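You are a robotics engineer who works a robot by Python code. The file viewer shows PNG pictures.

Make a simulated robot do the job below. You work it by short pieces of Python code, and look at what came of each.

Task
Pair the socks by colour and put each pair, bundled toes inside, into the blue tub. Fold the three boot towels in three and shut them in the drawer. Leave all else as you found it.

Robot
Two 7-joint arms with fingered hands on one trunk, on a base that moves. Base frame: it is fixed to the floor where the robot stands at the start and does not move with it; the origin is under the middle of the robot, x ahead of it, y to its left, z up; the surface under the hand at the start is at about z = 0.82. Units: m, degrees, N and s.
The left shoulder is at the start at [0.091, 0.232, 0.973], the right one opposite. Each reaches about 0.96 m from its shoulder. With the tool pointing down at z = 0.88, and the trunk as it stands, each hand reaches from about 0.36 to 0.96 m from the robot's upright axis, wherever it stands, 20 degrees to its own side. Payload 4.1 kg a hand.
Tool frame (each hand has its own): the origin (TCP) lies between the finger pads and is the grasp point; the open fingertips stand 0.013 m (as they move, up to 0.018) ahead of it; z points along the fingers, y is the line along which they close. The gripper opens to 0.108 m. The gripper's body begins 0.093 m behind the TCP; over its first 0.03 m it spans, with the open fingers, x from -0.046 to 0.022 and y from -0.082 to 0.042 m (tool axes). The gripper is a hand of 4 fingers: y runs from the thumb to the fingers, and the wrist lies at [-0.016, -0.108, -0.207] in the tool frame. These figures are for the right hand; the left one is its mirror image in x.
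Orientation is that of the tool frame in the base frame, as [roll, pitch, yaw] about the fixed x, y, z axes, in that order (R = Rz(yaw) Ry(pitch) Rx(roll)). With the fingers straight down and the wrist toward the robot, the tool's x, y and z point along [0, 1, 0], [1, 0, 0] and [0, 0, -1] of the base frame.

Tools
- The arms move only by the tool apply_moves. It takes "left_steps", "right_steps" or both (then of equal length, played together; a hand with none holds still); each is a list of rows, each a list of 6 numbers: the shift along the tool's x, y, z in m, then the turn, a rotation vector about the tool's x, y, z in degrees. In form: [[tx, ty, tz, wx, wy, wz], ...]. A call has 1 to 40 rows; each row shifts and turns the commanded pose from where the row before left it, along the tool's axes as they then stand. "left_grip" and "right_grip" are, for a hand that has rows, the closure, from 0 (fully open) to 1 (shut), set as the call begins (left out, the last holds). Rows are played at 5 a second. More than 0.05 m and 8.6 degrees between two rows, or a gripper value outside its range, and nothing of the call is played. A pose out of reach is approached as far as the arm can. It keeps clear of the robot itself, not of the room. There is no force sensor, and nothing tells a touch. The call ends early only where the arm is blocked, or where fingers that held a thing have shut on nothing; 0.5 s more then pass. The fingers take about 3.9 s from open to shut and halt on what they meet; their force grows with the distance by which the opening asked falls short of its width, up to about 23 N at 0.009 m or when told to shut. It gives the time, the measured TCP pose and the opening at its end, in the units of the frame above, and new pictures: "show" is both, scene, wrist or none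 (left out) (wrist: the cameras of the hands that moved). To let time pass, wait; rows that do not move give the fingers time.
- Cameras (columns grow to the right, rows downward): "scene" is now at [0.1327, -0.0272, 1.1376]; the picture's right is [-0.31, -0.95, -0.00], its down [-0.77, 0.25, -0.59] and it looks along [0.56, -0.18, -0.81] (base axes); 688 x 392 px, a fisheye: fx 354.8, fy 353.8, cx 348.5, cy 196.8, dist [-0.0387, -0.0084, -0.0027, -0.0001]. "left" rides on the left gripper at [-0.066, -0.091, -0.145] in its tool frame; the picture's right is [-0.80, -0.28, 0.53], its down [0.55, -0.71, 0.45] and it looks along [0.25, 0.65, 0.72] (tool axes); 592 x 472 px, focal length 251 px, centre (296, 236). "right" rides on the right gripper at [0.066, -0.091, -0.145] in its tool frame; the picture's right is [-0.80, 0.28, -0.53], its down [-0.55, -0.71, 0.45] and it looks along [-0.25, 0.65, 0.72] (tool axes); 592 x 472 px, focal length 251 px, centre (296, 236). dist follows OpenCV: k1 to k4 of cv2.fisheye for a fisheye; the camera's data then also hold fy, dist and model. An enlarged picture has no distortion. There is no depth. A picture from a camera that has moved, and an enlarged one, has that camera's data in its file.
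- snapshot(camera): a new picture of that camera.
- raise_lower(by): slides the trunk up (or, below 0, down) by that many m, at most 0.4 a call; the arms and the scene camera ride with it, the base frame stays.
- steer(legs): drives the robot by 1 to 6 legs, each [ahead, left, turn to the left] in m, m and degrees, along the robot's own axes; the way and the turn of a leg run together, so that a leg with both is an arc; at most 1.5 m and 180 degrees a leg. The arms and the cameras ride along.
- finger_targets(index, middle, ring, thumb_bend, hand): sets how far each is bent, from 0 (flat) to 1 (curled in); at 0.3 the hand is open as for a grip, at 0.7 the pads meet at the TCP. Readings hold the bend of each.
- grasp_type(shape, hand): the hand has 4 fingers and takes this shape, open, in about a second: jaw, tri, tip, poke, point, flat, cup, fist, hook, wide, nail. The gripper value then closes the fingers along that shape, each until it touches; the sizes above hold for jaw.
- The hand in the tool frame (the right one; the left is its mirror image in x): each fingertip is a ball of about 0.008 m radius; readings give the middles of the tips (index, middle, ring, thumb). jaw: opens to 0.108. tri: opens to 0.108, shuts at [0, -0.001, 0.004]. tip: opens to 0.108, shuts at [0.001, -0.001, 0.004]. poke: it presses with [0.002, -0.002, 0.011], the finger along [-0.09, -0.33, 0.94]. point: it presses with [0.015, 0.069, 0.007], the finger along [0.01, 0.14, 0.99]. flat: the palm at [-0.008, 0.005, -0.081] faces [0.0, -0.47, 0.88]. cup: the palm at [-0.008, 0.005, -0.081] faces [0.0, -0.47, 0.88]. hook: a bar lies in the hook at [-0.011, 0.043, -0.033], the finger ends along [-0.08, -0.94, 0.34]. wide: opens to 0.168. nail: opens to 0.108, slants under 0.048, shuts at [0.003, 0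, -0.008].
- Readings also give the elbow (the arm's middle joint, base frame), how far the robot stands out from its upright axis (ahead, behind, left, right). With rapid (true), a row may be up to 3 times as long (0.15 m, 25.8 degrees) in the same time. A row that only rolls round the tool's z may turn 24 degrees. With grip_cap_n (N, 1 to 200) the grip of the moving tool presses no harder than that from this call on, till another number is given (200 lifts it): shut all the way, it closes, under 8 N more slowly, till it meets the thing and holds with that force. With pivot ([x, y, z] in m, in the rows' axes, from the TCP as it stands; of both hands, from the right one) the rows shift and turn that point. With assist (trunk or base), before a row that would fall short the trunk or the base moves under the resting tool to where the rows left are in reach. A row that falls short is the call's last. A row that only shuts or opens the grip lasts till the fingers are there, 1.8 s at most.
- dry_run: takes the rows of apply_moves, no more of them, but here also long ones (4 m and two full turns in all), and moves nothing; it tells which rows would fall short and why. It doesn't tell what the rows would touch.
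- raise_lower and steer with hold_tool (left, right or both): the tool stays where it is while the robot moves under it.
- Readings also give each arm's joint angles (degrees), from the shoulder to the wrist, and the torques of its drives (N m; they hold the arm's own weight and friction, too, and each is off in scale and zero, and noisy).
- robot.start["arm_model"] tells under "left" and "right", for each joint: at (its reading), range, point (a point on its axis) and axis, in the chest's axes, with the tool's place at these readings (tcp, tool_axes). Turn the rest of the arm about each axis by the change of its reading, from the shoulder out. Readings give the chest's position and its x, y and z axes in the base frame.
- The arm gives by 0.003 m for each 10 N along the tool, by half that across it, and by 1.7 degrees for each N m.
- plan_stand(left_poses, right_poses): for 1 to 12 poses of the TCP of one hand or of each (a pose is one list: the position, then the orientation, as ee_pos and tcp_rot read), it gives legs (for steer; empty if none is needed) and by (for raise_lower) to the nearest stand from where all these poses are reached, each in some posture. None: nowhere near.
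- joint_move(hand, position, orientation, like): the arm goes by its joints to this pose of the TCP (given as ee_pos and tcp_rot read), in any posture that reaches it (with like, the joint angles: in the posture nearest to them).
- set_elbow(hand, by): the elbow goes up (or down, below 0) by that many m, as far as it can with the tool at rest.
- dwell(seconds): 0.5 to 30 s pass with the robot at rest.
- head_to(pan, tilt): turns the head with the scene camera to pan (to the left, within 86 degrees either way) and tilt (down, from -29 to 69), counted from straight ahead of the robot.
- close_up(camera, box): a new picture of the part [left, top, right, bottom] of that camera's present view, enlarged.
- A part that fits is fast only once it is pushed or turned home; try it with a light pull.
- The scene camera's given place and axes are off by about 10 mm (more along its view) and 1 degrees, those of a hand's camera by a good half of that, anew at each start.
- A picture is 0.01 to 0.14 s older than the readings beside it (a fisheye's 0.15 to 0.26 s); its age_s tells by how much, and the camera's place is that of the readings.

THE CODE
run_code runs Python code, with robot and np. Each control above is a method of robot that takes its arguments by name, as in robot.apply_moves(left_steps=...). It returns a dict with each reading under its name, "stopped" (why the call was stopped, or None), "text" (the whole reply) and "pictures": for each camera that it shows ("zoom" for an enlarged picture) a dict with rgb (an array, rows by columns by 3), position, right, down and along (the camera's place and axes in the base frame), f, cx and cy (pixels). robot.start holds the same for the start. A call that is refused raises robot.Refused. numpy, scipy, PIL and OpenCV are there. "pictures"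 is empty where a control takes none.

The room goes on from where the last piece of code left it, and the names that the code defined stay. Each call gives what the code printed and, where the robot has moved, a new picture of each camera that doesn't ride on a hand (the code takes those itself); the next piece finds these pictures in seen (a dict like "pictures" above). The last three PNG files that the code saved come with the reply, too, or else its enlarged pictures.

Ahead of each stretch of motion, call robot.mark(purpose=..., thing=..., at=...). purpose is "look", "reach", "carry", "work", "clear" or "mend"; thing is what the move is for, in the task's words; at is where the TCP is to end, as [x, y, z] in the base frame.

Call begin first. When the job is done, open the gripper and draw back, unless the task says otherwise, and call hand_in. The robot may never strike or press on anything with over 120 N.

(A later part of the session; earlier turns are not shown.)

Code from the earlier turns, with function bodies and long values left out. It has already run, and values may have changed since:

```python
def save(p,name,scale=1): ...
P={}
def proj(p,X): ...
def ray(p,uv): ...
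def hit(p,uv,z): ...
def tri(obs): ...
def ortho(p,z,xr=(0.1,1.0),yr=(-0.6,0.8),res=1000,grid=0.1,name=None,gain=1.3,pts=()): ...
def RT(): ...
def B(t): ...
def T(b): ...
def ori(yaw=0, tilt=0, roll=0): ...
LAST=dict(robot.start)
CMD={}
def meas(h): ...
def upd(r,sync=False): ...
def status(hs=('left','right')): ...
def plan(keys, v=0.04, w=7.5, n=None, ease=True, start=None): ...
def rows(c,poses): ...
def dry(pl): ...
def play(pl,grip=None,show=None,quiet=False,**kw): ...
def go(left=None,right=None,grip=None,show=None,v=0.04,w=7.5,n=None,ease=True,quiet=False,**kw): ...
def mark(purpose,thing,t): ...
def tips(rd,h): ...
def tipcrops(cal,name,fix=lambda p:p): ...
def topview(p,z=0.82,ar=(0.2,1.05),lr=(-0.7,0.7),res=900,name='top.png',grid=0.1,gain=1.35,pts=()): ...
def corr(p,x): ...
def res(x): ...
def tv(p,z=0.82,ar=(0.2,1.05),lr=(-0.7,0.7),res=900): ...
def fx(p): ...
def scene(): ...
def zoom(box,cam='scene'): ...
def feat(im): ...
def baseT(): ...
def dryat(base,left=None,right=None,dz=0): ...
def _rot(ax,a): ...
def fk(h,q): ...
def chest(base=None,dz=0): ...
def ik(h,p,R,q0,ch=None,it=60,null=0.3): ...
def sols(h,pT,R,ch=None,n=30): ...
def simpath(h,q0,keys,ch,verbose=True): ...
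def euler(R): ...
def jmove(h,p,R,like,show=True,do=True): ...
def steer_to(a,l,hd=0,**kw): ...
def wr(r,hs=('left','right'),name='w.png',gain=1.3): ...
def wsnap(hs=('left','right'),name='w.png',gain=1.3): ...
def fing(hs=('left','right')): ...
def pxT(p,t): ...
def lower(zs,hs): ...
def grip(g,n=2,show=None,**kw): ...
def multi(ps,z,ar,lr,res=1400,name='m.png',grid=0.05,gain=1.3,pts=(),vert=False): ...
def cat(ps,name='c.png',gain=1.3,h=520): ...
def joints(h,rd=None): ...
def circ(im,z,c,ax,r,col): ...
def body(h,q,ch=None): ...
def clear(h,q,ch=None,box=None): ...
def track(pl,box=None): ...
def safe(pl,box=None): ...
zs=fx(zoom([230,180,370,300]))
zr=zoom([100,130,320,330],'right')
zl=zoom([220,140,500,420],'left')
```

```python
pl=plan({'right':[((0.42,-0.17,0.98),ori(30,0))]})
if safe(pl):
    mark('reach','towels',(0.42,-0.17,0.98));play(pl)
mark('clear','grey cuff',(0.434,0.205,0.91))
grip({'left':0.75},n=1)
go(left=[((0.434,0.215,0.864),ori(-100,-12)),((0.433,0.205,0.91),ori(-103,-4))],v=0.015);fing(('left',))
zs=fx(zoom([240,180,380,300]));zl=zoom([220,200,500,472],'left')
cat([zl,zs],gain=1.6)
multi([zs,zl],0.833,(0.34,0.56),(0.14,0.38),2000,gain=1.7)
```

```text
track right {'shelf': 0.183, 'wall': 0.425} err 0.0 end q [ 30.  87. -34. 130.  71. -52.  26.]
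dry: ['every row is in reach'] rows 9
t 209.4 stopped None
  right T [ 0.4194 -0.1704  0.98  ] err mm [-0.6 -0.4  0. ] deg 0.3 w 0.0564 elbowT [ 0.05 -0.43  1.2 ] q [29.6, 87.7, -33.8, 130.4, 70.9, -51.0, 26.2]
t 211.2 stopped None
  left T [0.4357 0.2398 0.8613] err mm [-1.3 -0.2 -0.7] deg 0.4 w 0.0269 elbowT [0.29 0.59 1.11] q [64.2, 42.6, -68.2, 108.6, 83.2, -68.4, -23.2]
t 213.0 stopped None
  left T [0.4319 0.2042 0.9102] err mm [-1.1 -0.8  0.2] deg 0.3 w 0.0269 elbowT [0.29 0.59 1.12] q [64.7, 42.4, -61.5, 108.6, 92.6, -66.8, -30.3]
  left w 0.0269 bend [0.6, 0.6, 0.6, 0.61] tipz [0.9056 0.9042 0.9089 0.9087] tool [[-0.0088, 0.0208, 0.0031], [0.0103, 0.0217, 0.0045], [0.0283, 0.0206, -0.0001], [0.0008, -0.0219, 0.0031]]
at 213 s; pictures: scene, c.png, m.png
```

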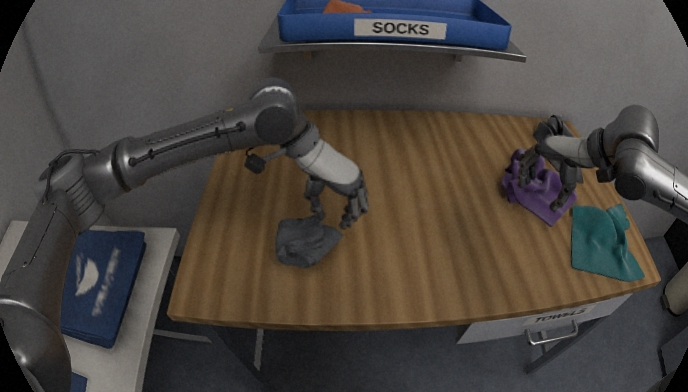

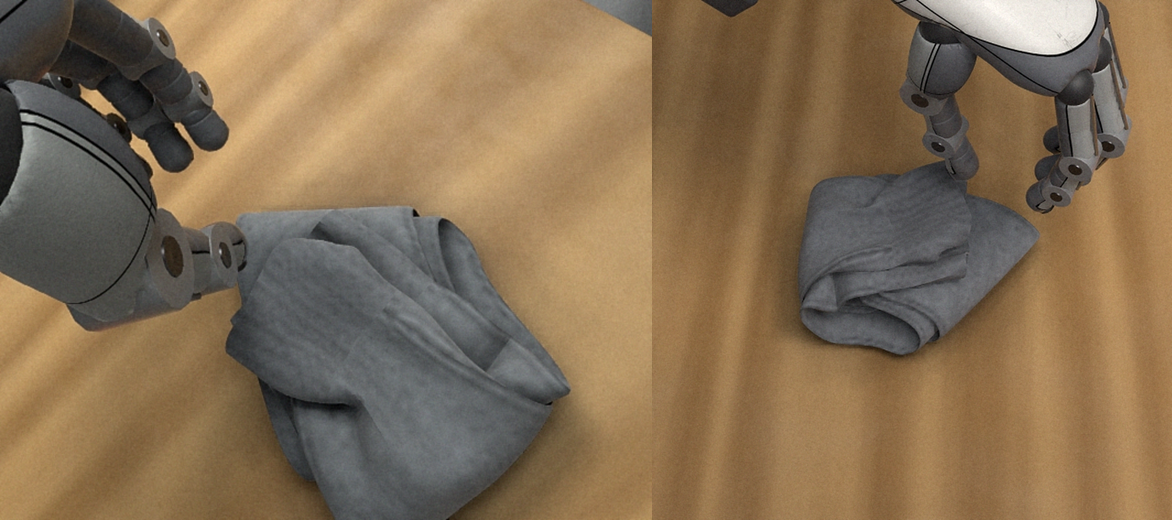

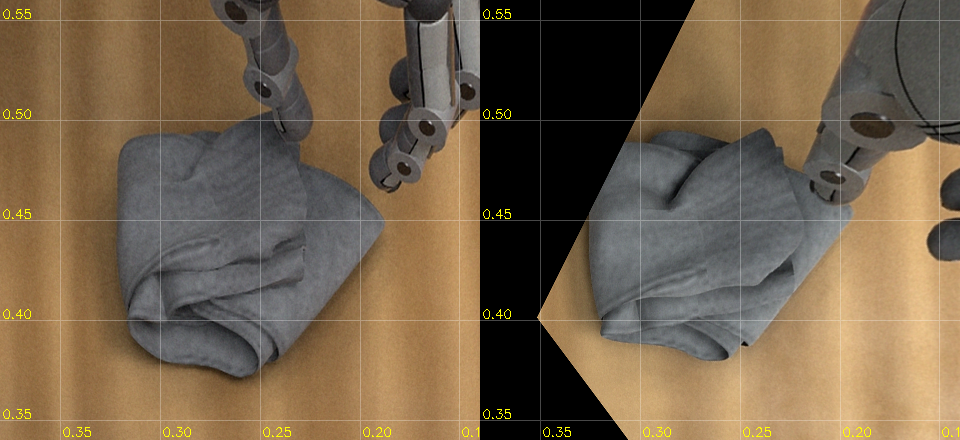

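```python
mark('reach','grey bundle',(0.425,0.273,0.8365))
go(left=[((0.429,0.245,0.915),ori(-106,0)),((0.426,0.274,0.89),ori(-108,0))],grip={'left':0},n=11,quiet=True)
go(left=[((0.426,0.274,0.8355),ori(-108,0))],v=0.017);fing(('left',))
cat([zoom([200,140,480,420],'left'),zoom([240,180,380,300])],'c0.png',gain=1.6)
grip({'left':0.76},n=4);fing(('left',))
cat([zoom([200,140,480,420],'left'),zoom([240,180,380,300])],'c1.png',gain=1.6)
mark('carry','grey bundle to the blue tub',(0.80,-0.03,1.168))
r=go(left=[((0.428,0.272,0.89),ori(-104,0)),((0.44,0.26,1.0),ori(-80,0))],v=0.03);fing(('left',))
cat([zoom([200,140,480,420],'left'),zoom([200,100,380,280])],gain=1.6)
```

```text
t 217.0 stopped None
  left T [0.4249 0.2741 0.8355] err mm [-1.1  0.1  0. ] deg 0.3 w 0.1047 elbowT [0.25 0.63 1.08] q [54.7, 47.4, -60.1, 105.4, 97.3, -64.9, -49.4]
  left w 0.1047 bend [0.3, 0.3, 0.3, 0.31] tipz [0.8318 0.8318 0.834  0.8333] tool [[-0.0095, 0.0615, 0.0036], [0.0082, 0.0612, 0.0036], [0.0278, 0.0624, 0.0014], [0.0077, -0.061, 0.0023]]
t 220.1 stopped None
  left T [0.4249 0.2741 0.8352] err mm [-1.1  0.1 -0.3] deg 0.4 w 0.0211 elbowT [0.25 0.63 1.08] q [54.8, 47.3, -60.2, 105.4, 97.2, -64.9, -49.4]
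  left w 0.0211 bend [0.64, 0.62, 0.66, 0.61] tipz [0.831  0.8311 0.8349 0.8322] tool [[-0.009, 0.0165, 0.0041], [0.0098, 0.0175, 0.004], [0.0281, 0.0144, 0.0002], [0.0012, -0.0208, 0.0031]]
t 222.0 stopped None
  left T [0.4384 0.26   1.0004] err mm [-1.6 -0.   0.4] deg 0.2 w 0.0207 elbowT [0.25 0.66 1.16] q [64.6, 55.7, -54.3, 119.7, 90.1, -62.4, -6.5]
  left w 0.0207 bend [0.64, 0.62, 0.66, 0.6] tipz [0.9959 0.9949 0.9991 0.998 ] tool [[-0.0099, 0.0149, 0.0045], [0.0093, 0.0179, 0.0055], [0.0279, 0.0122, 0.0013], [0.0017, -0.0215, 0.0024]]
at 222 s; pictures: scene, c0.png, c1.png, c.png
```

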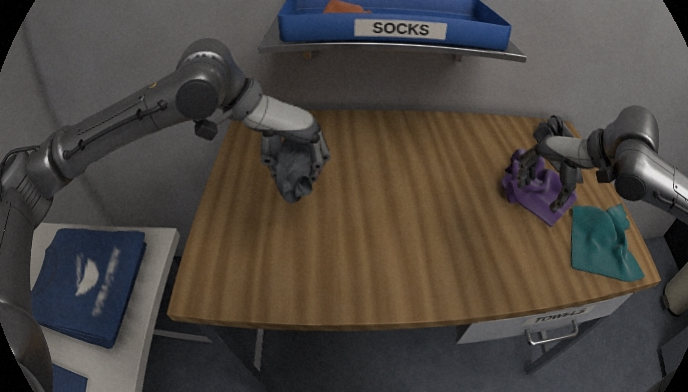

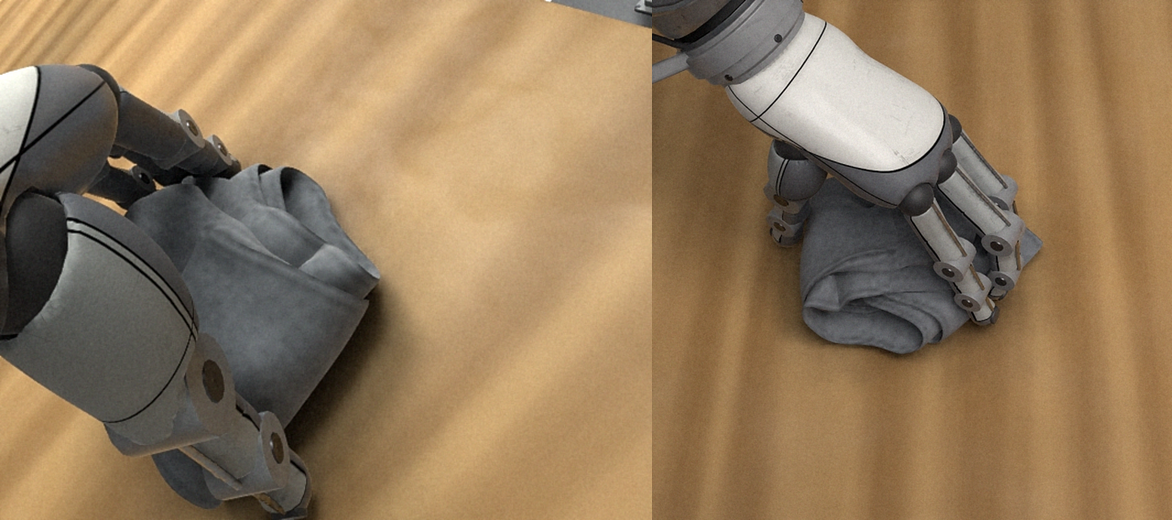

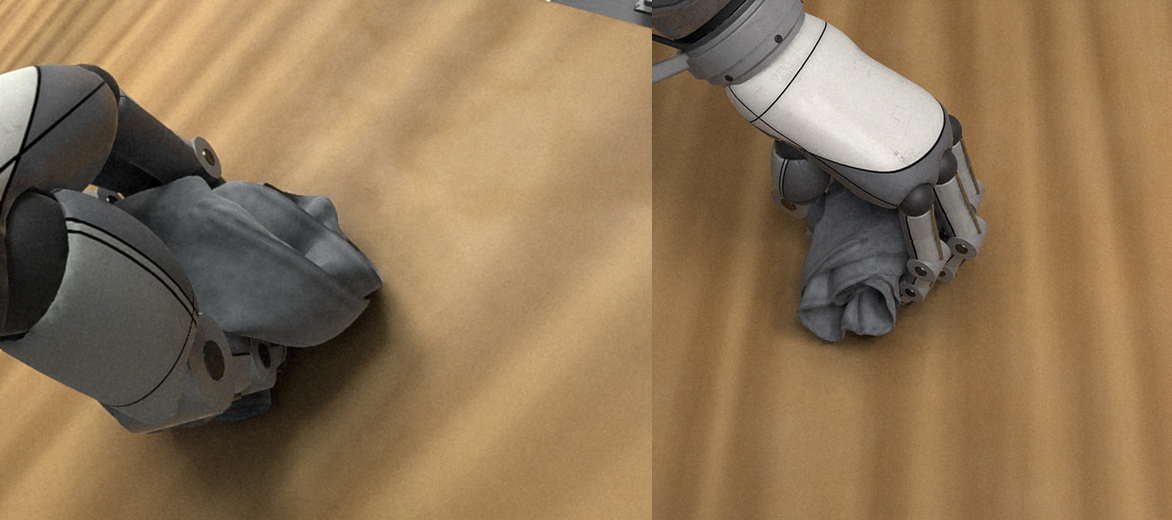

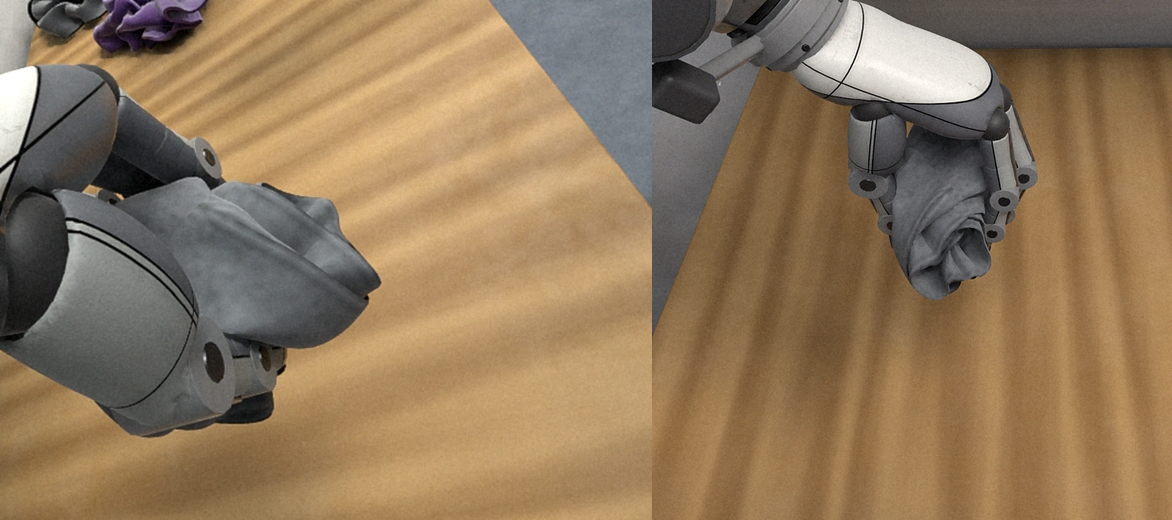

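```python
steer_to(-0.025,-0.04);status()
pl=plan({'left':[((0.57,0.03,1.22),ori(-42,5)),((0.68,0.0,1.28),ori(-27,8)),((0.775,-0.02,1.26),ori(-25,8)),((0.787,-0.025,1.19),ori(-25,5)),((0.797,-0.03,1.168),ori(-25,3))]},v=0.035)
if safe(pl):
    r=play(pl,show='wrist');fing(('left',))
    cat([r['pictures']['left'],zoom([250,0,430,90])])
```

```text
base (array([-0.0223, -0.0409,  0.    ]), np.float64(-0.1999999999999993)) None
t 231.4 stopped None
  left T [0.5467 0.0391 1.0001] err mm [0. 0. 0.] deg 0.0 w 0.0207 elbowT [0.36 0.44 1.16] q [64.6, 55.7, -54.3, 119.6, 90.2, -62.4, -6.6]
  right T [ 0.5249 -0.3902  0.9799] err mm [0. 0. 0.] deg 0.0 w 0.0564 elbowT [ 0.15 -0.65  1.2 ] q [29.5, 87.6, -33.8, 130.5, 70.7, -51.0, 26.3]
track left {'shelf': -0.026, 'wall': 0.063} err 0.0 end q [ 93.  32. -63.  69.  71. -69.  34.]
dry: ['every row is in reach'] rows 17
t 235.2 stopped None
  left T [ 0.7969 -0.0305  1.1681] err mm [-0.1 -0.5  0.1] deg 0.2 w 0.0207 elbowT [0.45 0.25 1.27] q [91.9, 32.2, -61.0, 70.8, 69.6, -70.2, 34.0]
  left w 0.0207 bend [0.64, 0.62, 0.67, 0.61] tipz [1.1643 1.1635 1.1675 1.1646] tool [[-0.0099, 0.0149, 0.0045], [0.0093, 0.0179, 0.0055], [0.0279, 0.0122, 0.0013], [0.0017, -0.0215, 0.0024]]
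at 235 s; pictures: scene, c.png
```

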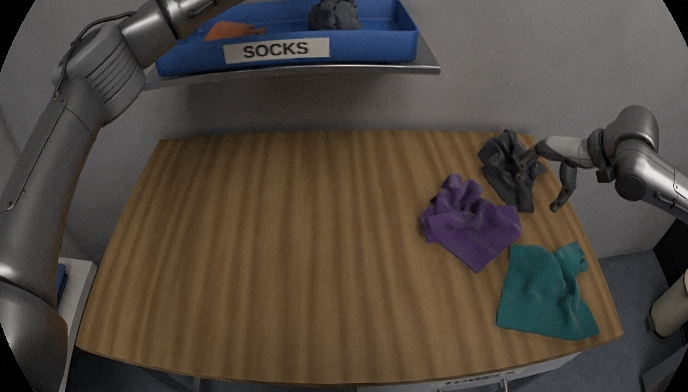

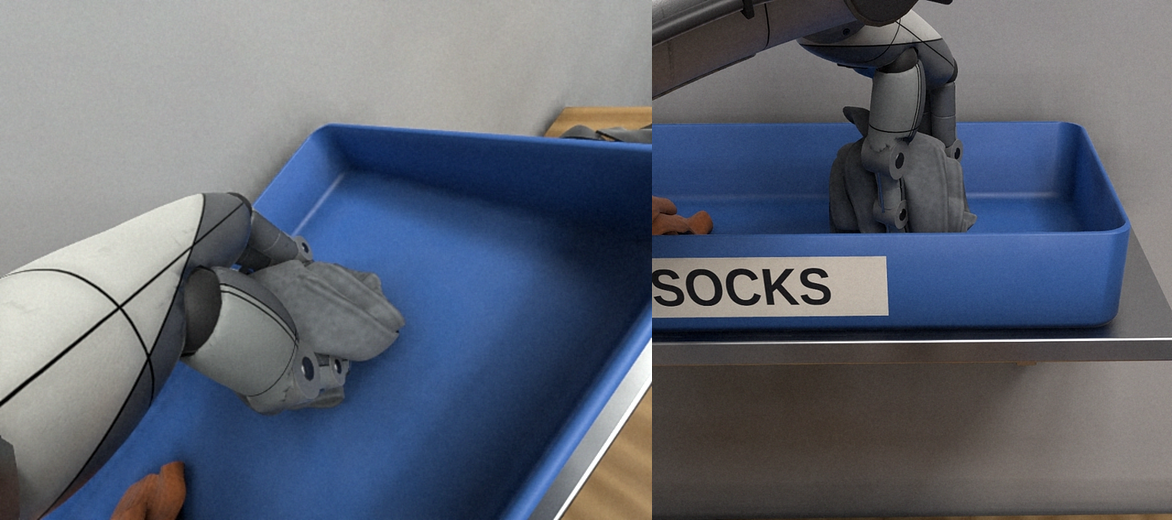

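```python
mark('clear','grey bundle in the tub',(0.765,-0.01,1.265))
go(left=[((0.797,-0.03,1.165),None)],grip={'left':0.0},n=6,quiet=True)
cat([zoom([200,140,480,420],'left'),zoom([270,0,410,70])],'c0.png')
r=go(left=[((0.795,-0.03,1.215),None),((0.765,-0.012,1.268),ori(-22,5))],v=0.025,show='wrist');fing(('left',))
cat([r['pictures']['left'],zoom([260,160,500,400],'left'),zoom([170,0,420,90])])
```

```text
t 239.0 stopped None
  left T [ 0.7657 -0.0124  1.2676] err mm [ 0.7 -0.4 -0.4] deg 0.3 w 0.1057 elbowT [0.43 0.27 1.32] q [97.9, 37.4, -57.8, 75.8, 72.5, -77.3, 38.1]
  left w 0.1057 bend [0.31, 0.3, 0.3, 0.31] tipz [1.2678 1.268  1.2733 1.2596] tool [[-0.008, 0.0574, 0.0048], [0.0097, 0.0619, 0.005], [0.028, 0.0615, -0.0004], [0.0071, -0.0617, 0.0026]]
at 239 s; pictures: scene, c0.png, c.png
```

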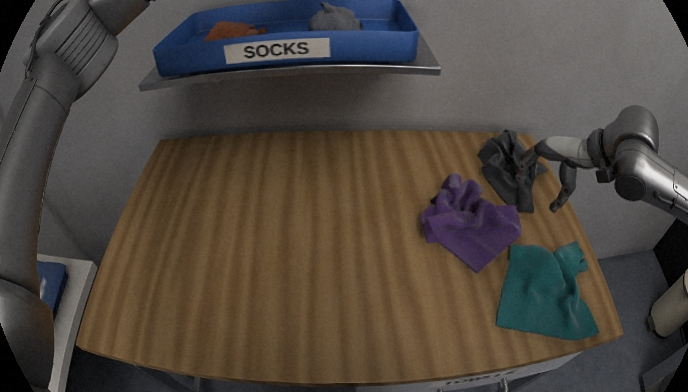

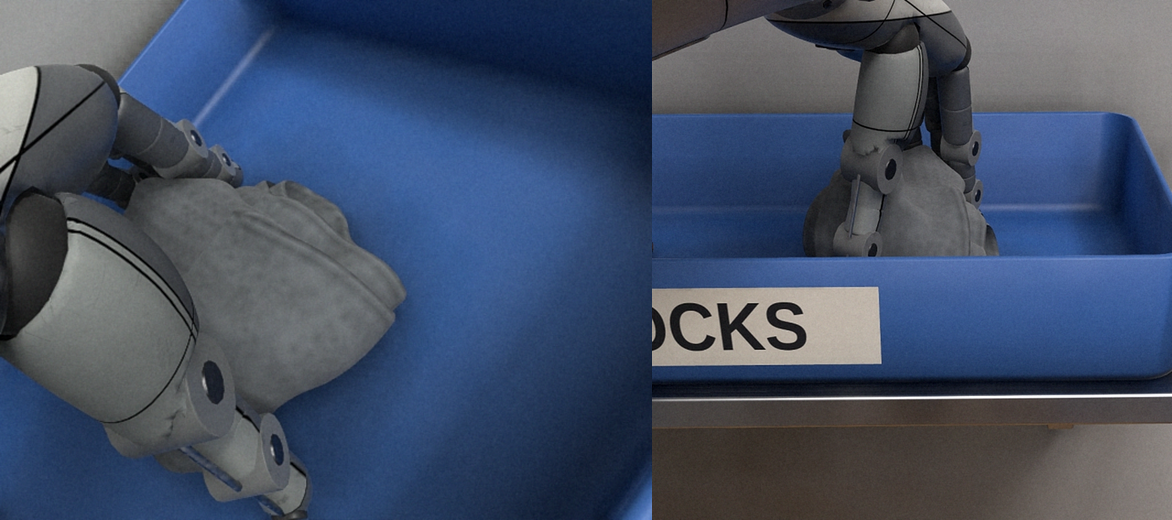

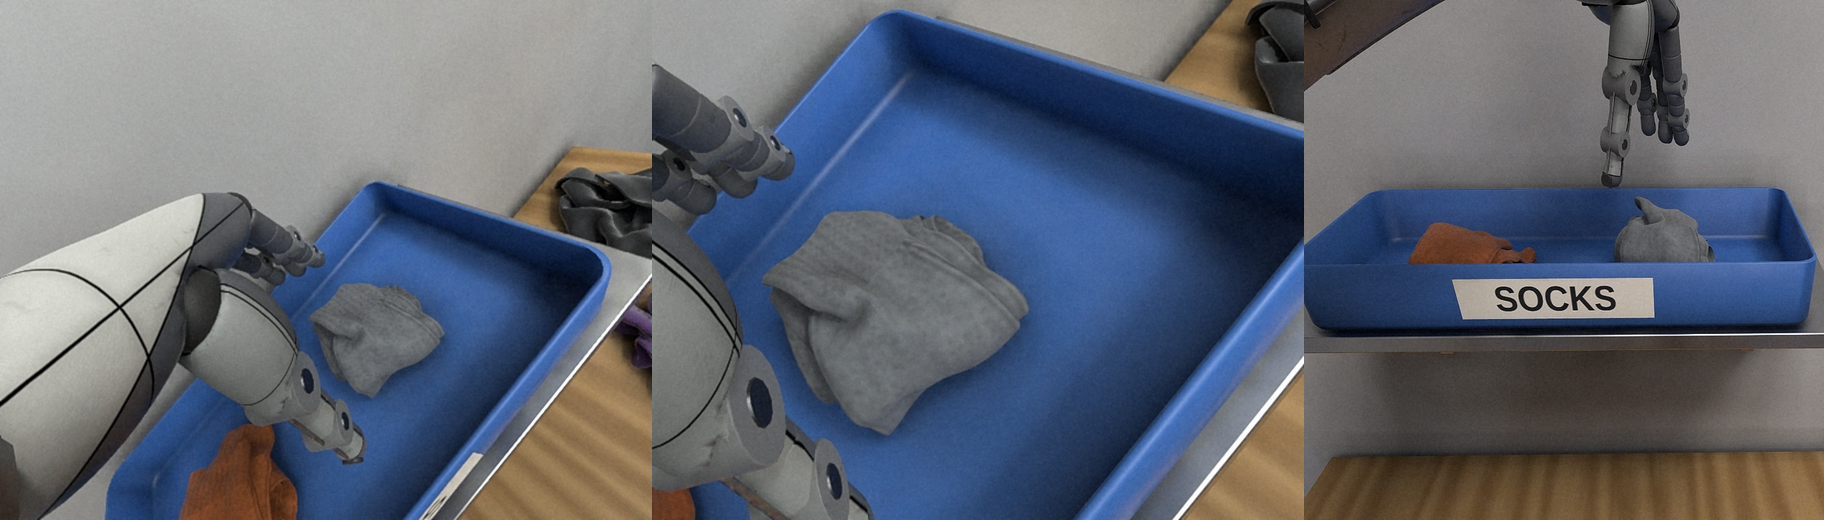

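```python
zt=fx(zoom([485,230,615,350]));zp=fx(zoom([410,160,530,280]));zg=fx(zoom([465,120,565,220]))
P['zt'],P['zp'],P['zg']=zt,zp,zg
cat([zt,zp],'c0.png',1.7,688)
wr_=robot.snapshot(camera='right')['pictures']['right'];P['r1']=wr_
cat([zg,wr_],'c1.png',2.0,688)
za=fx(zoom([400,110,630,350]));topview(za,0.824,(0.24,0.96),(-0.66,-0.14),1500,'m.png',0.05,1.7);0
```

```text
at 239 s; pictures: c0.png, c1.png, m.png
```

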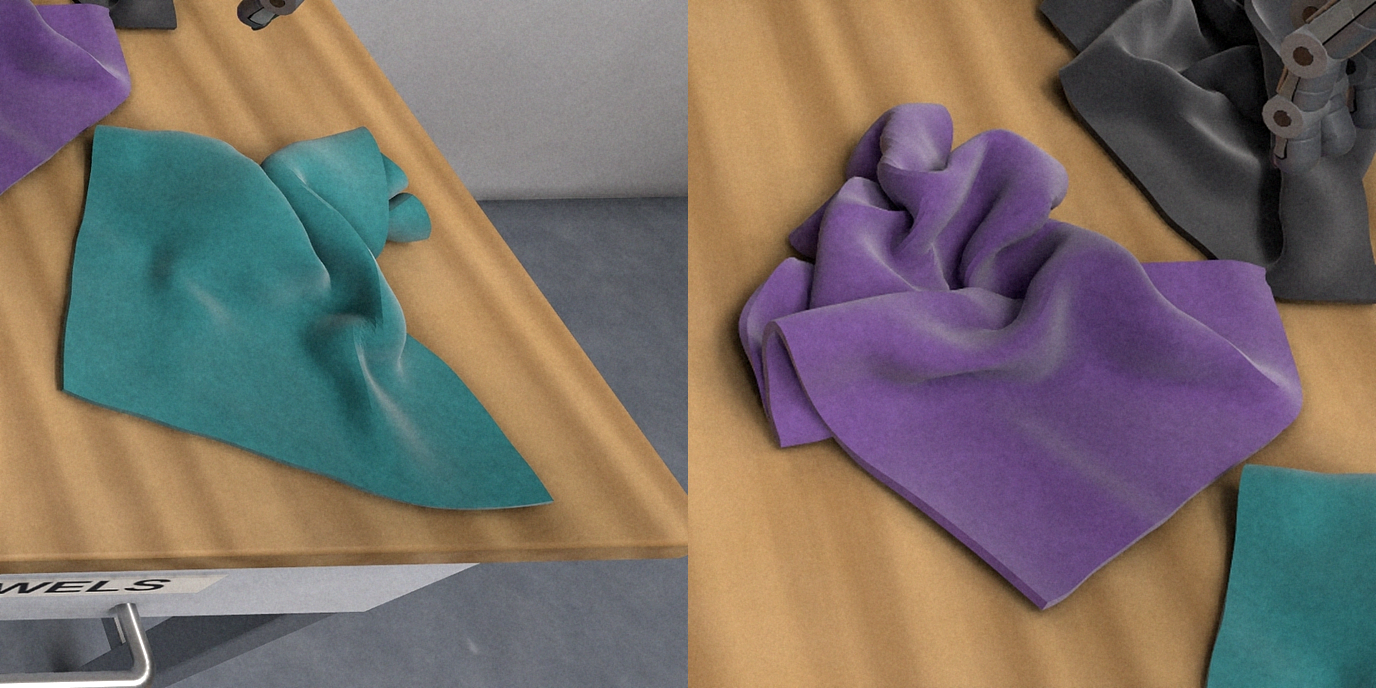

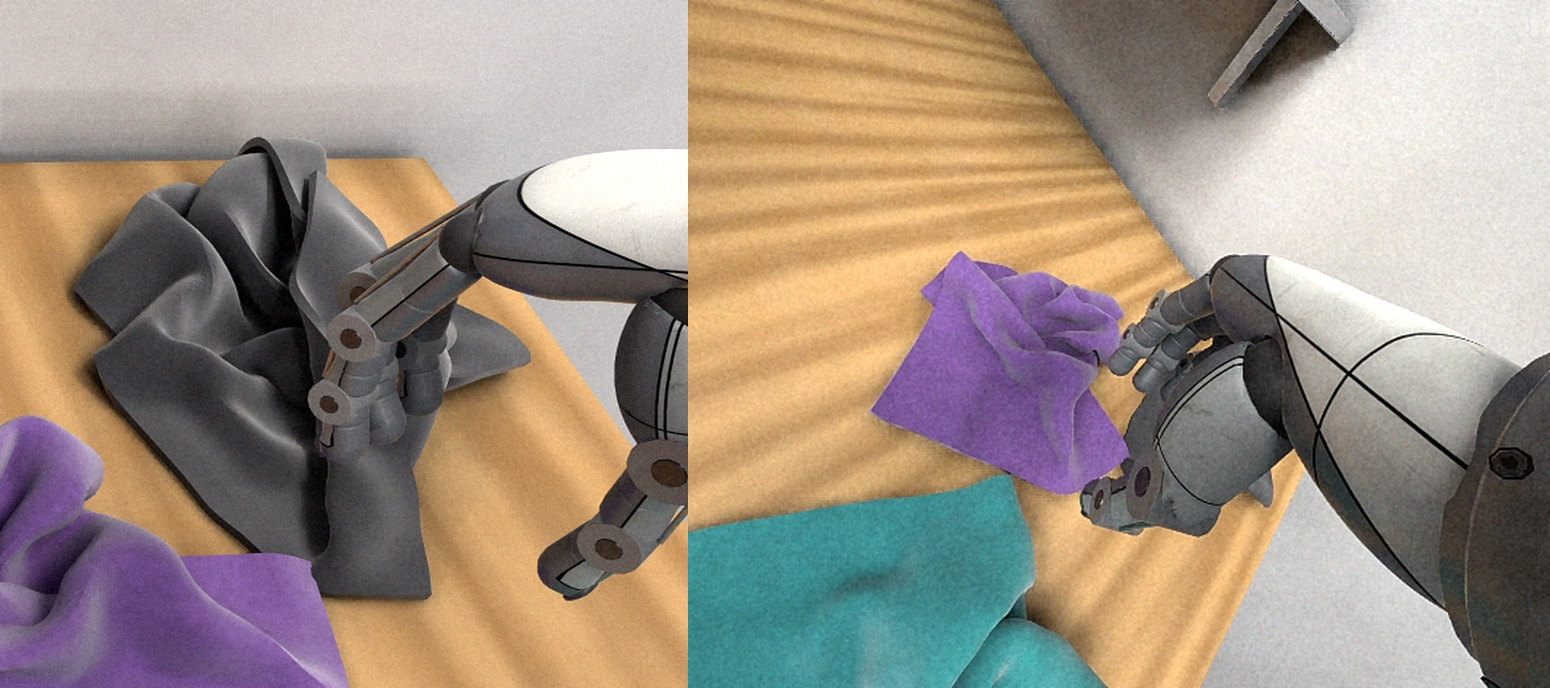

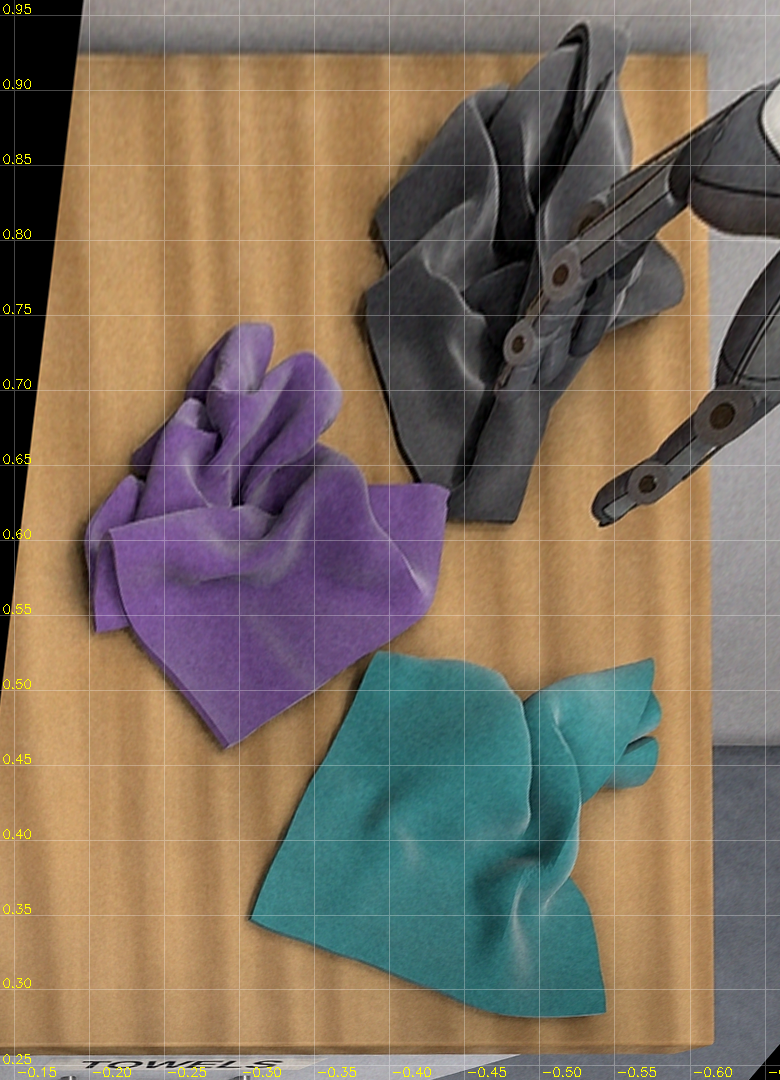

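```python
for n,o in {'A':[(zt,(63,389)),(P['r1'],None),(fx(P['s0']),(399,125.5))],'B':[(zt,(553,500)),(fx(P['s0']),(529,92))],'A2':[(zt,(96,126)),(P['r1'],(321/1.4576,475/1.4576))]}.items():
    X,e=tri([(p,np.array(uv)) for p,uv in o if uv is not None]);print(n,T(X),e)
X,e=tri([(zp,np.array((357,605))),(P['r1'],np.array((183/1.4576,411/1.4576)))]);print('purple corner',T(X),e)
X,e=tri([(zt,np.array((553,500))),(P['r0'],np.array((212,446)))]);print('B',T(X),e)
X,e=tri([(zt,np.array((553,500))),(fx(P['s4']),np.array((608,314.5)))]);print('B',T(X),e)
for base,dz in[((-0.022,-0.04),0),((-0.022,-0.04),0.08),((-0.12,-0.15),0.08)]:
    ch=chest(base,dz);print(base,dz)
    simpath('left',[60,20,-60,110,60,-65,20],[((0.355,-0.33,0.835),ori(-45)),((0.45,-0.2,1.2),ori(-30))],ch)
    simpath('right',[30,88,-34,130,70,-50,26],[((0.295,-0.52,0.835),ori(10)),((0.45,-0.41,1.2),ori(25))],ch)
```

```text
A [ 0.3423 -0.3075  0.8296] [array([6.8, 4.7]), array([-3.1, -0.2])]
B [ 0.28   -0.5352  0.8347] [array([4.5, 4.6]), array([-1.3, -0.6])]
A2 [ 0.5177 -0.3852  0.8337] [array([0.1, 0.2]), array([ 0.1, -0.2])]
purple corner [ 0.4632 -0.2929  0.8221] [array([0.3, 0.6]), array([ 0.2, -0.2])]
B [ 0.28   -0.5394  0.8325] [array([9.6, 5.7]), array([-2.7, -5.8])]
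B [ 0.3045 -0.612   0.749 ] [array([3.4, 1.5]), array([-0.5, -0.2])]
(-0.022, -0.04) 0
left worst 0.0 margin 21
     [ 72.  -2. -93. 104.  27. -77.  85.] 0.0 [0.4  0.08 1.06]
     [109.  30. -66. 120.  76. -85.  87.] 0.0 [0.43 0.2  1.37]
right worst 0.0 margin 3
     [ 27. 115. -92. 122. -70. -14. 158.] 0.0 [ 0.05 -0.64  1.33]
     [ 11. 144. -24. 117. -16.  33. 138.] 0.0 [ 0.04 -0.52  1.5 ]
(-0.022, -0.04) 0.08
left worst 0.0 margin 19
     [ 53.  -5. -91.  94.  14. -75.  72.] 0.0 [0.34 0.09 1.04]
     [ 93.  23. -65. 123.  62. -93.  87.] 0.0 [0.45 0.19 1.34]
right worst 0.004 margin 1
     [-40.  88. -22. 119. -20. -15.  91.] 0.0 [-0.03 -0.65  1.27]
     [-28. 106.  41. 136.  95. -54.  26.] 0.0 [ 0.06 -0.64  1.39]
(-0.12, -0.15) 0.08
left worst 0.0 margin 21
     [ 48.  11. -81. 101.  17. -69.  57.] 0.0 [0.25 0.09 1.03]
     [ 83.  38. -59. 122.  62. -88.  68.] 0.0 [0.34 0.19 1.3 ]
right worst 0.0 margin 2
     [ -2.  79. -49. 129.   4. -41.  71.] 0.0 [-0.04 -0.76  1.18]
     [ 64.  82. -45. 132.  79. -69.  43.] 0.0 [ 0.14 -0.73  1.33]
at 239 s; pictures: none, as the robot has not moved
```

```python
s=fx(P['s0'])
for n,uv in{'fridge foot far':(580,181),'fridge foot near':(636,240),'bin':(566,134),'leg':(436,274),'base front L':(283,378),'base front':(362,357),'base front R':(437,386)}.items(): print(n,T(hit(s,uv,0.0)),T(hit(s,uv,0.2)))
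pl=plan({'left':[((0.62,-0.01,1.26),ori(-30,4)),((0.54,-0.03,1.12),ori(-42,2)),((0.52,-0.06,0.97),ori(-45,0))]})
if safe(pl):
    mark('reach','teal towel',(0.52,-0.06,0.97));play(pl,grip={'left':0.55})
    upd(robot.raise_lower(by=0.08),True)
    steer_to(-0.125,-0.21);status()
```

```text
fridge foot far [ 0.1462 -1.5034  0.    ] [ 0.1423 -1.2493  0.2   ]
fridge foot near [-0.2873 -1.4974  0.    ] [-0.2144 -1.2444  0.2   ]
bin [ 0.37   -1.7451  0.    ] [ 0.3265 -1.4483  0.2   ]
leg [ 0.3045 -0.5918  0.    ] [ 0.2726 -0.499   0.2   ]
base front L [0.3247 0.0347 0.    ] [0.2892 0.0166 0.2   ]
base front [ 0.2368 -0.2089  0.    ] [ 0.2169 -0.1839  0.2   ]
base front R [ 0.0057 -0.3291  0.    ] [ 0.0267 -0.2828  0.2   ]
track left {'shelf': 0.049, 'wall': 0.122} err 0.0 end q [ 68.  43. -70. 128.  48. -70.  56.]
dry: ['every row is in reach'] rows 13
t 242.2 stopped None
  left T [ 0.5202 -0.06    0.9695] err mm [ 0.2  0.  -0.5] deg 0.1 w 0.0483 elbowT [0.4  0.37 1.13] q [67.8, 43.0, -69.3, 128.2, 48.0, -70.8, 56.0]
base (array([-0.128 , -0.2094,  0.    ]), np.float64(-0.1999999999999993)) None
t 246.0 stopped None
  left T [ 0.4171 -0.2258  1.0495] err mm [0. 0. 0.] deg 0.0 w 0.0483 elbowT [0.3  0.2  1.21] q [68.1, 43.2, -69.3, 128.3, 48.3, -70.7, 56.2]
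  right T [ 0.423  -0.5564  1.0596] err mm [0. 0. 0.] deg 0.0 w 0.0564 elbowT [ 0.05 -0.82  1.28] q [30.2, 88.0, -34.2, 130.6, 71.1, -51.0, 26.4]
at 246 s; pictures: scene
```

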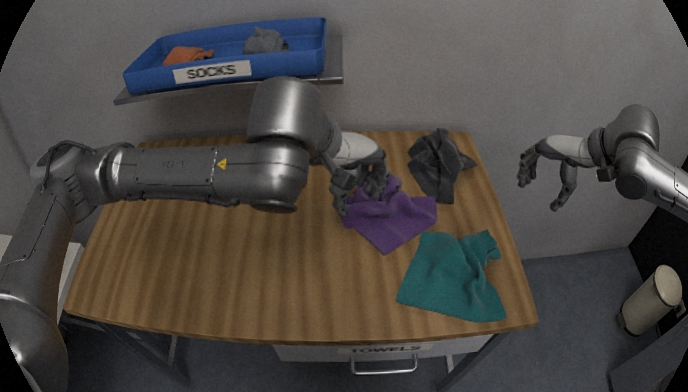

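```python
P['s6']=scene();P['zd']=fx(zoom([260,320,510,392]));P['zt2']=fx(zoom([380,210,530,340]));P['zg2']=fx(zoom([390,115,490,215]));P['zp2']=fx(zoom([330,160,450,270]))
def TP(h): return [T(x) for x in tips(LAST,h)]
def TPS(): return TP('left')+TP('right')
pl=plan({'left':[((0.37,-0.315,0.92),ori(-42,2)),((0.352,-0.335,0.855),ori(-40,4))],'right':[((0.32,-0.525,0.92),ori(22,2)),((0.292,-0.513,0.857),ori(20,4))]})
if safe(pl):
    mark('reach','teal towel, two corners',(0.352,-0.335,0.834))
    r=play(pl,grip={'left':0.58,'right':0.58},show='wrist');wr(r);W=r['pictures']
    multi([P['zt2'],W['left'],W['right']],0.825,(0.22,0.5),(-0.6,-0.25),1600,gain=1.5,pts=TPS())
```

```text
track left {'shelf': 0.197, 'wall': 0.449} err 0.0 end q [ 51.  21. -86. 111.  12. -69.  70.]
track right {'shelf': 0.374, 'wall': 0.449} err 0.0 end q [ -7.  68. -39. 135.  10. -47.  51.]
dry: ['every row is in reach'] rows 8
t 248.7 stopped None
  left T [ 0.3519 -0.3355  0.8556] err mm [-0.1 -0.5  0.6] deg 0.1 w 0.0462 elbowT [0.26 0.1  1.05] q [50.4, 21.0, -85.8, 112.0, 11.2, -69.8, 69.2]
  right T [ 0.2922 -0.514   0.8568] err mm [ 0.2 -1.  -0.2] deg 0.1 w 0.0439 elbowT [-0.07 -0.79  1.11] q [-7.6, 67.6, -37.8, 135.9, 10.5, -47.8, 49.8]
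at 249 s; pictures: scene, w.png, m.png
```

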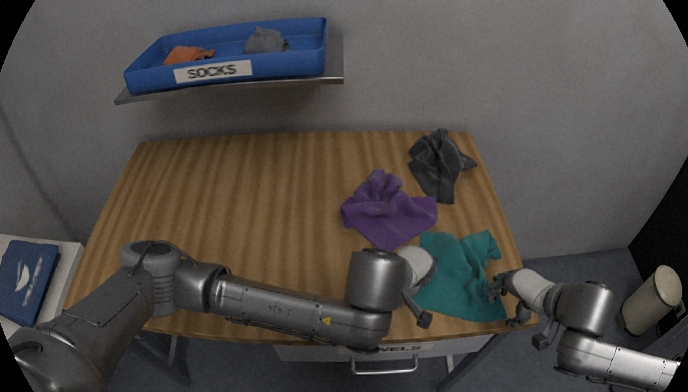

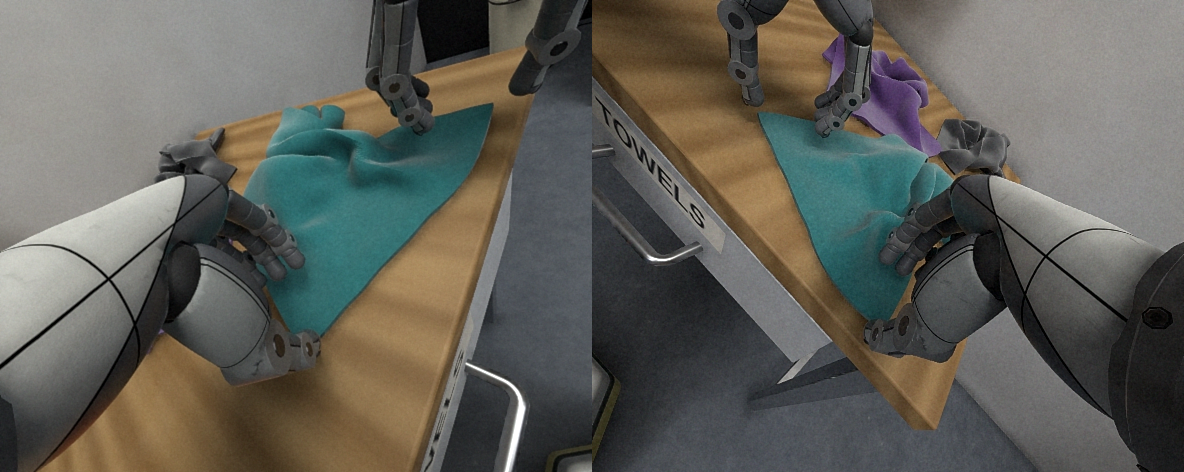

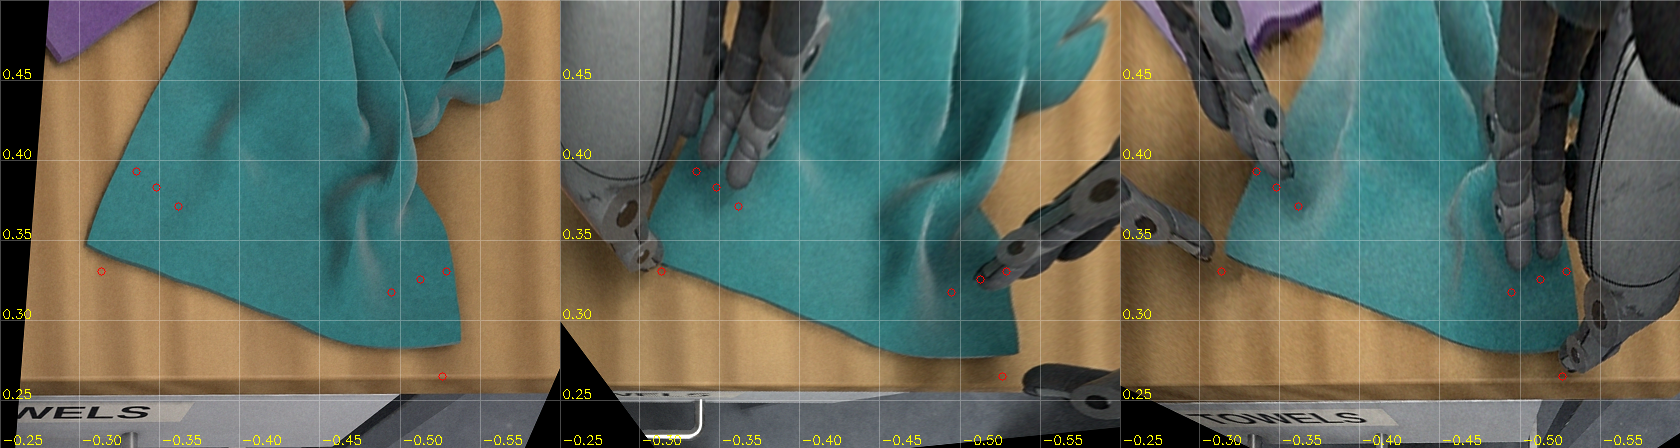

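```python
def ydir(h): 
    y=T(CMD[h][1][:,1]);y[2]=0;return y/np.linalg.norm(y)
def pos(h): return T(CMD[h][0])
def pinch(hs,z=0.832,adv=0.014,n=8,show=True):
    play(plan({h:[(np.r_[pos(h)[:2],z],None)] for h in hs},v=0.014),quiet=True)
    for h in hs: print(h,'press err',(T(meas(h)[0]-CMD[h][0])*1000).round(1))
    play(plan({h:[(pos(h)+ydir(h)*(adv[h] if isinstance(adv,dict) else adv),None)] for h in hs},n=n,ease=False),grip={h:1 for h in hs});fing(hs)
pinch(('left','right'))
cat([zoom([200,160,460,420],'left'),zoom([150,160,410,420],'right'),zoom([380,230,530,350])],gain=1.5)
```

```text
left press err [-0.6 -0.3  2.8]
right press err [-0.1  0.2  1.6]
t 252.0 stopped None
  left T [ 0.3625 -0.3444  0.8359] err mm [-0.3 -0.4  3.9] deg 0.4 w 0.0 elbowT [0.25 0.09 1.04] q [50.1, 19.3, -86.6, 106.8, 10.4, -66.2, 69.2]
  right T [ 0.3029 -0.5078  0.8343] err mm [-2.2  0.4  2.3] deg 0.6 w 0.0173 elbowT [-0.06 -0.78  1.09] q [-5.8, 63.9, -39.6, 131.9, 9.9, -47.4, 48.5]
  left w 0.0 bend [0.7, 0.7, 0.71, 0.69] tipz [0.8315 0.831  0.8352 0.83  ] tool [[-0.0088, 0.0028, 0.0046], [0.0098, 0.006, 0.0054], [0.0274, 0.0021, 0.0009], [0.0, -0.0146, 0.0048]]
  right w 0.0173 bend [0.71, 0.71, 0.72, 0.51] tipz [0.8317 0.8308 0.8329 0.8284] tool [[0.0094, 0.0004, 0.0027], [-0.0097, 0.0032, 0.0037], [-0.0275, 0.0001, 0.0013], [-0.0039, -0.0411, 0.003]]
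at 253 s; pictures: scene, c.png
```

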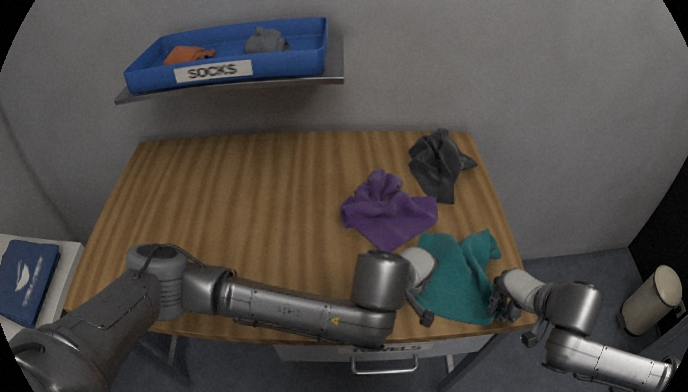

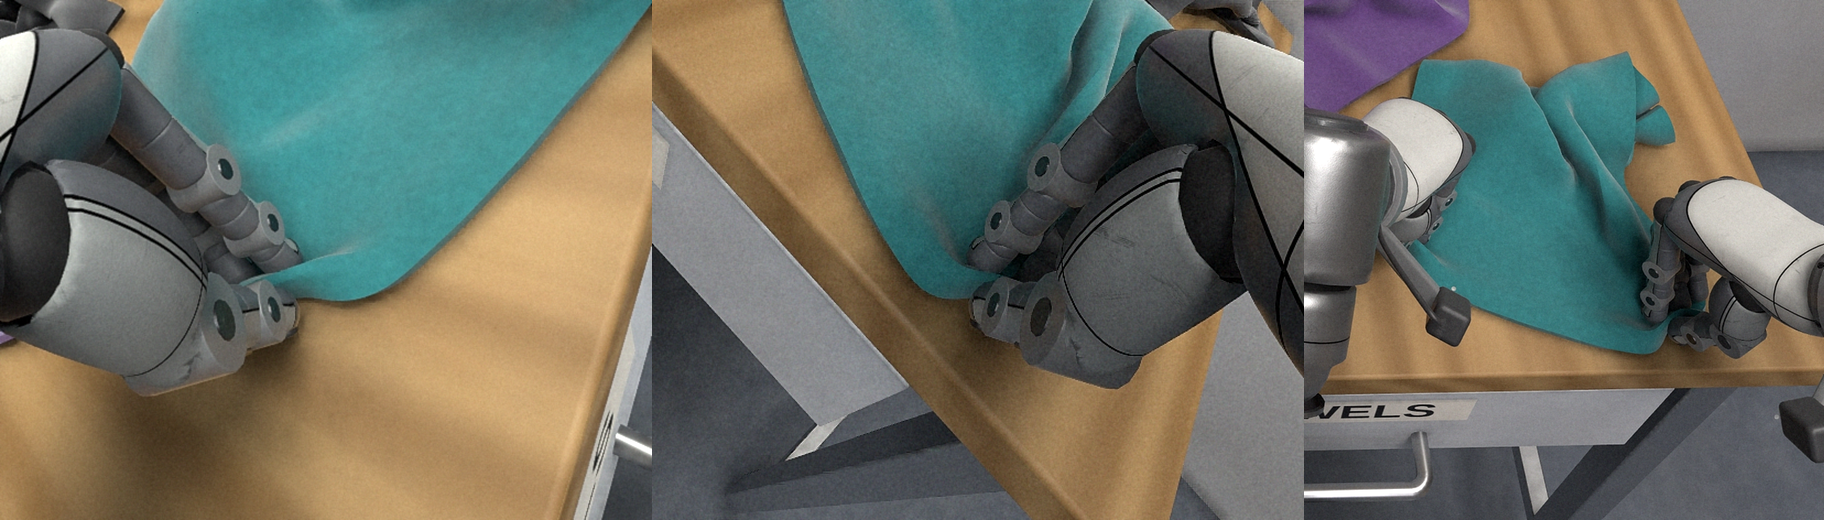

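```python
mark('carry','teal towel to the free part of the table',(0.47,-0.2,1.22))
r=go(left=[((0.367,-0.343,0.86),ori(-38,2)),((0.385,-0.335,0.93),ori(-35,0))],right=[((0.308,-0.508,0.86),ori(20,2)),((0.335,-0.515,0.93),ori(20,0))],v=0.02);fing()
cat([zoom([200,120,560,472],'left'),zoom([60,120,410,472],'right'),zoom([380,220,530,350])],gain=1.5)
```

```text
t 254.9 stopped None
  left T [ 0.384  -0.3349  0.9307] err mm [-1.   0.1  0.7] deg 0.2 w 0.0 elbowT [0.29 0.08 1.1 ] q [58.6, 20.6, -78.1, 114.8, 25.7, -79.6, 69.4]
  right T [ 0.3351 -0.5153  0.9308] err mm [ 0.1 -0.3  0.8] deg 0.3 w 0.0014 elbowT [-0.   -0.81  1.16] q [7.1, 74.8, -36.7, 140.4, 29.9, -57.4, 49.8]
  left w 0.0 bend [0.7, 0.7, 0.71, 0.68] tipz [0.9261 0.9253 0.9303 0.9274] tool [[-0.0088, 0.0028, 0.0046], [0.0093, 0.0067, 0.0054], [0.0268, 0.0012, 0.0004], [0.0002, -0.0138, 0.0033]]
  right w 0.0014 bend [0.71, 0.72, 0.72, 0.62] tipz [0.9279 0.9264 0.9303 0.9283] tool [[0.008, -0.0019, 0.0029], [-0.0091, 0.0001, 0.0044], [-0.0271, -0.0003, 0.0005], [0.0, -0.0168, 0.0026]]
at 255 s; pictures: scene, c.png
```

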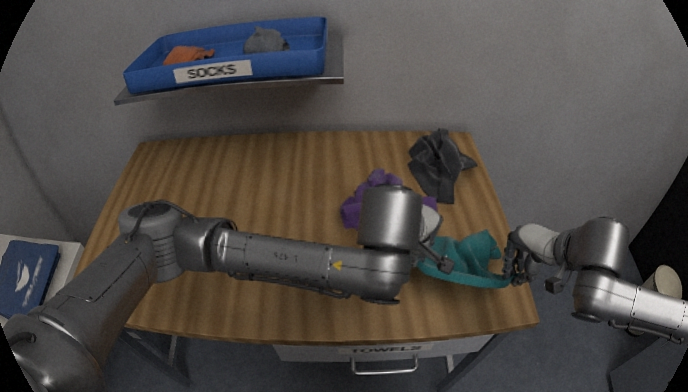

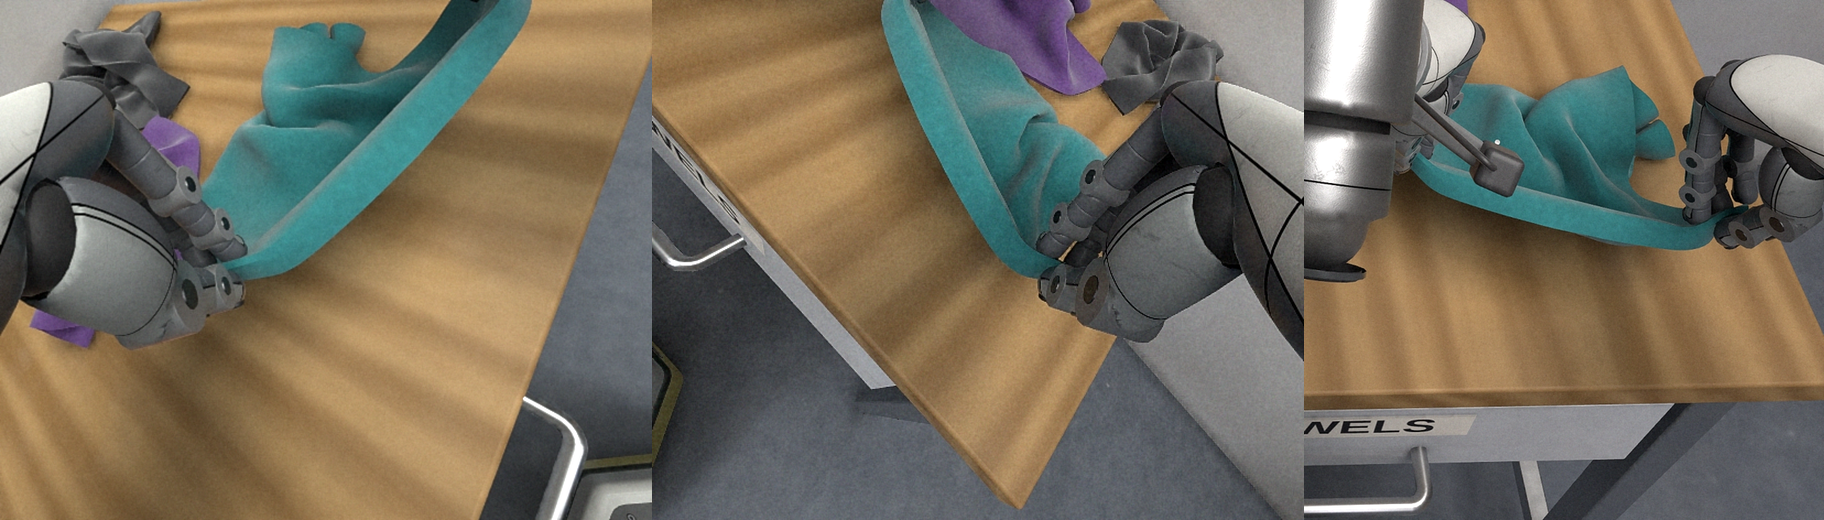

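```python
pl=plan({'left':[((0.42,-0.325,1.05),ori(-32,0)),((0.45,-0.30,1.22),ori(-30,0))],'right':[((0.39,-0.515,1.05),ori(25,0)),((0.45,-0.498,1.22),ori(30,0))]},v=0.03)
if safe(pl):
    r=play(pl,show='wrist');fing();wr(r)
    cat([zoom([330,90,600,330])],gain=1.5,h=688)
```

```text
track left {'shelf': 0.181, 'wall': 0.408} err 0.0 end q [ 84.  29. -54. 115.  61. -93.  66.]
track right {'shelf': 0.309, 'wall': 0.408} err 0.0 end q [ 56.  80. -30. 126.  86. -75.  30.]
dry: ['every row is in reach'] rows 12
t 257.8 stopped None
  left T [ 0.4489 -0.301   1.2211] err mm [-1.1 -1.   1.1] deg 0.3 w 0.0 elbowT [0.34 0.08 1.28] q [83.1, 27.7, -52.0, 115.2, 60.1, -95.9, 65.3]
  right T [ 0.4495 -0.4974  1.2209] err mm [-0.5  0.6  0.9] deg 0.4 w 0.0 elbowT [ 0.13 -0.79  1.31] q [55.5, 80.7, -29.5, 126.9, 86.2, -74.9, 30.9]
  left w 0.0 bend [0.7, 0.69, 0.71, 0.69] tipz [1.2165 1.216  1.2206 1.2169] tool [[-0.0088, 0.0028, 0.0046], [0.0105, 0.0061, 0.005], [0.0268, 0.0012, 0.0004], [0.0002, -0.0121, 0.0043]]
  right w 0.0 bend [0.71, 0.72, 0.72, 0.63] tipz [1.2165 1.2163 1.2203 1.2193] tool [[0.0096, 0.0009, 0.0044], [-0.0128, -0.001, 0.0045], [-0.0271, -0.0003, 0.0005], [-0.0004, -0.016, 0.0016]]
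at 259 s; pictures: scene, w.png, c.png
```

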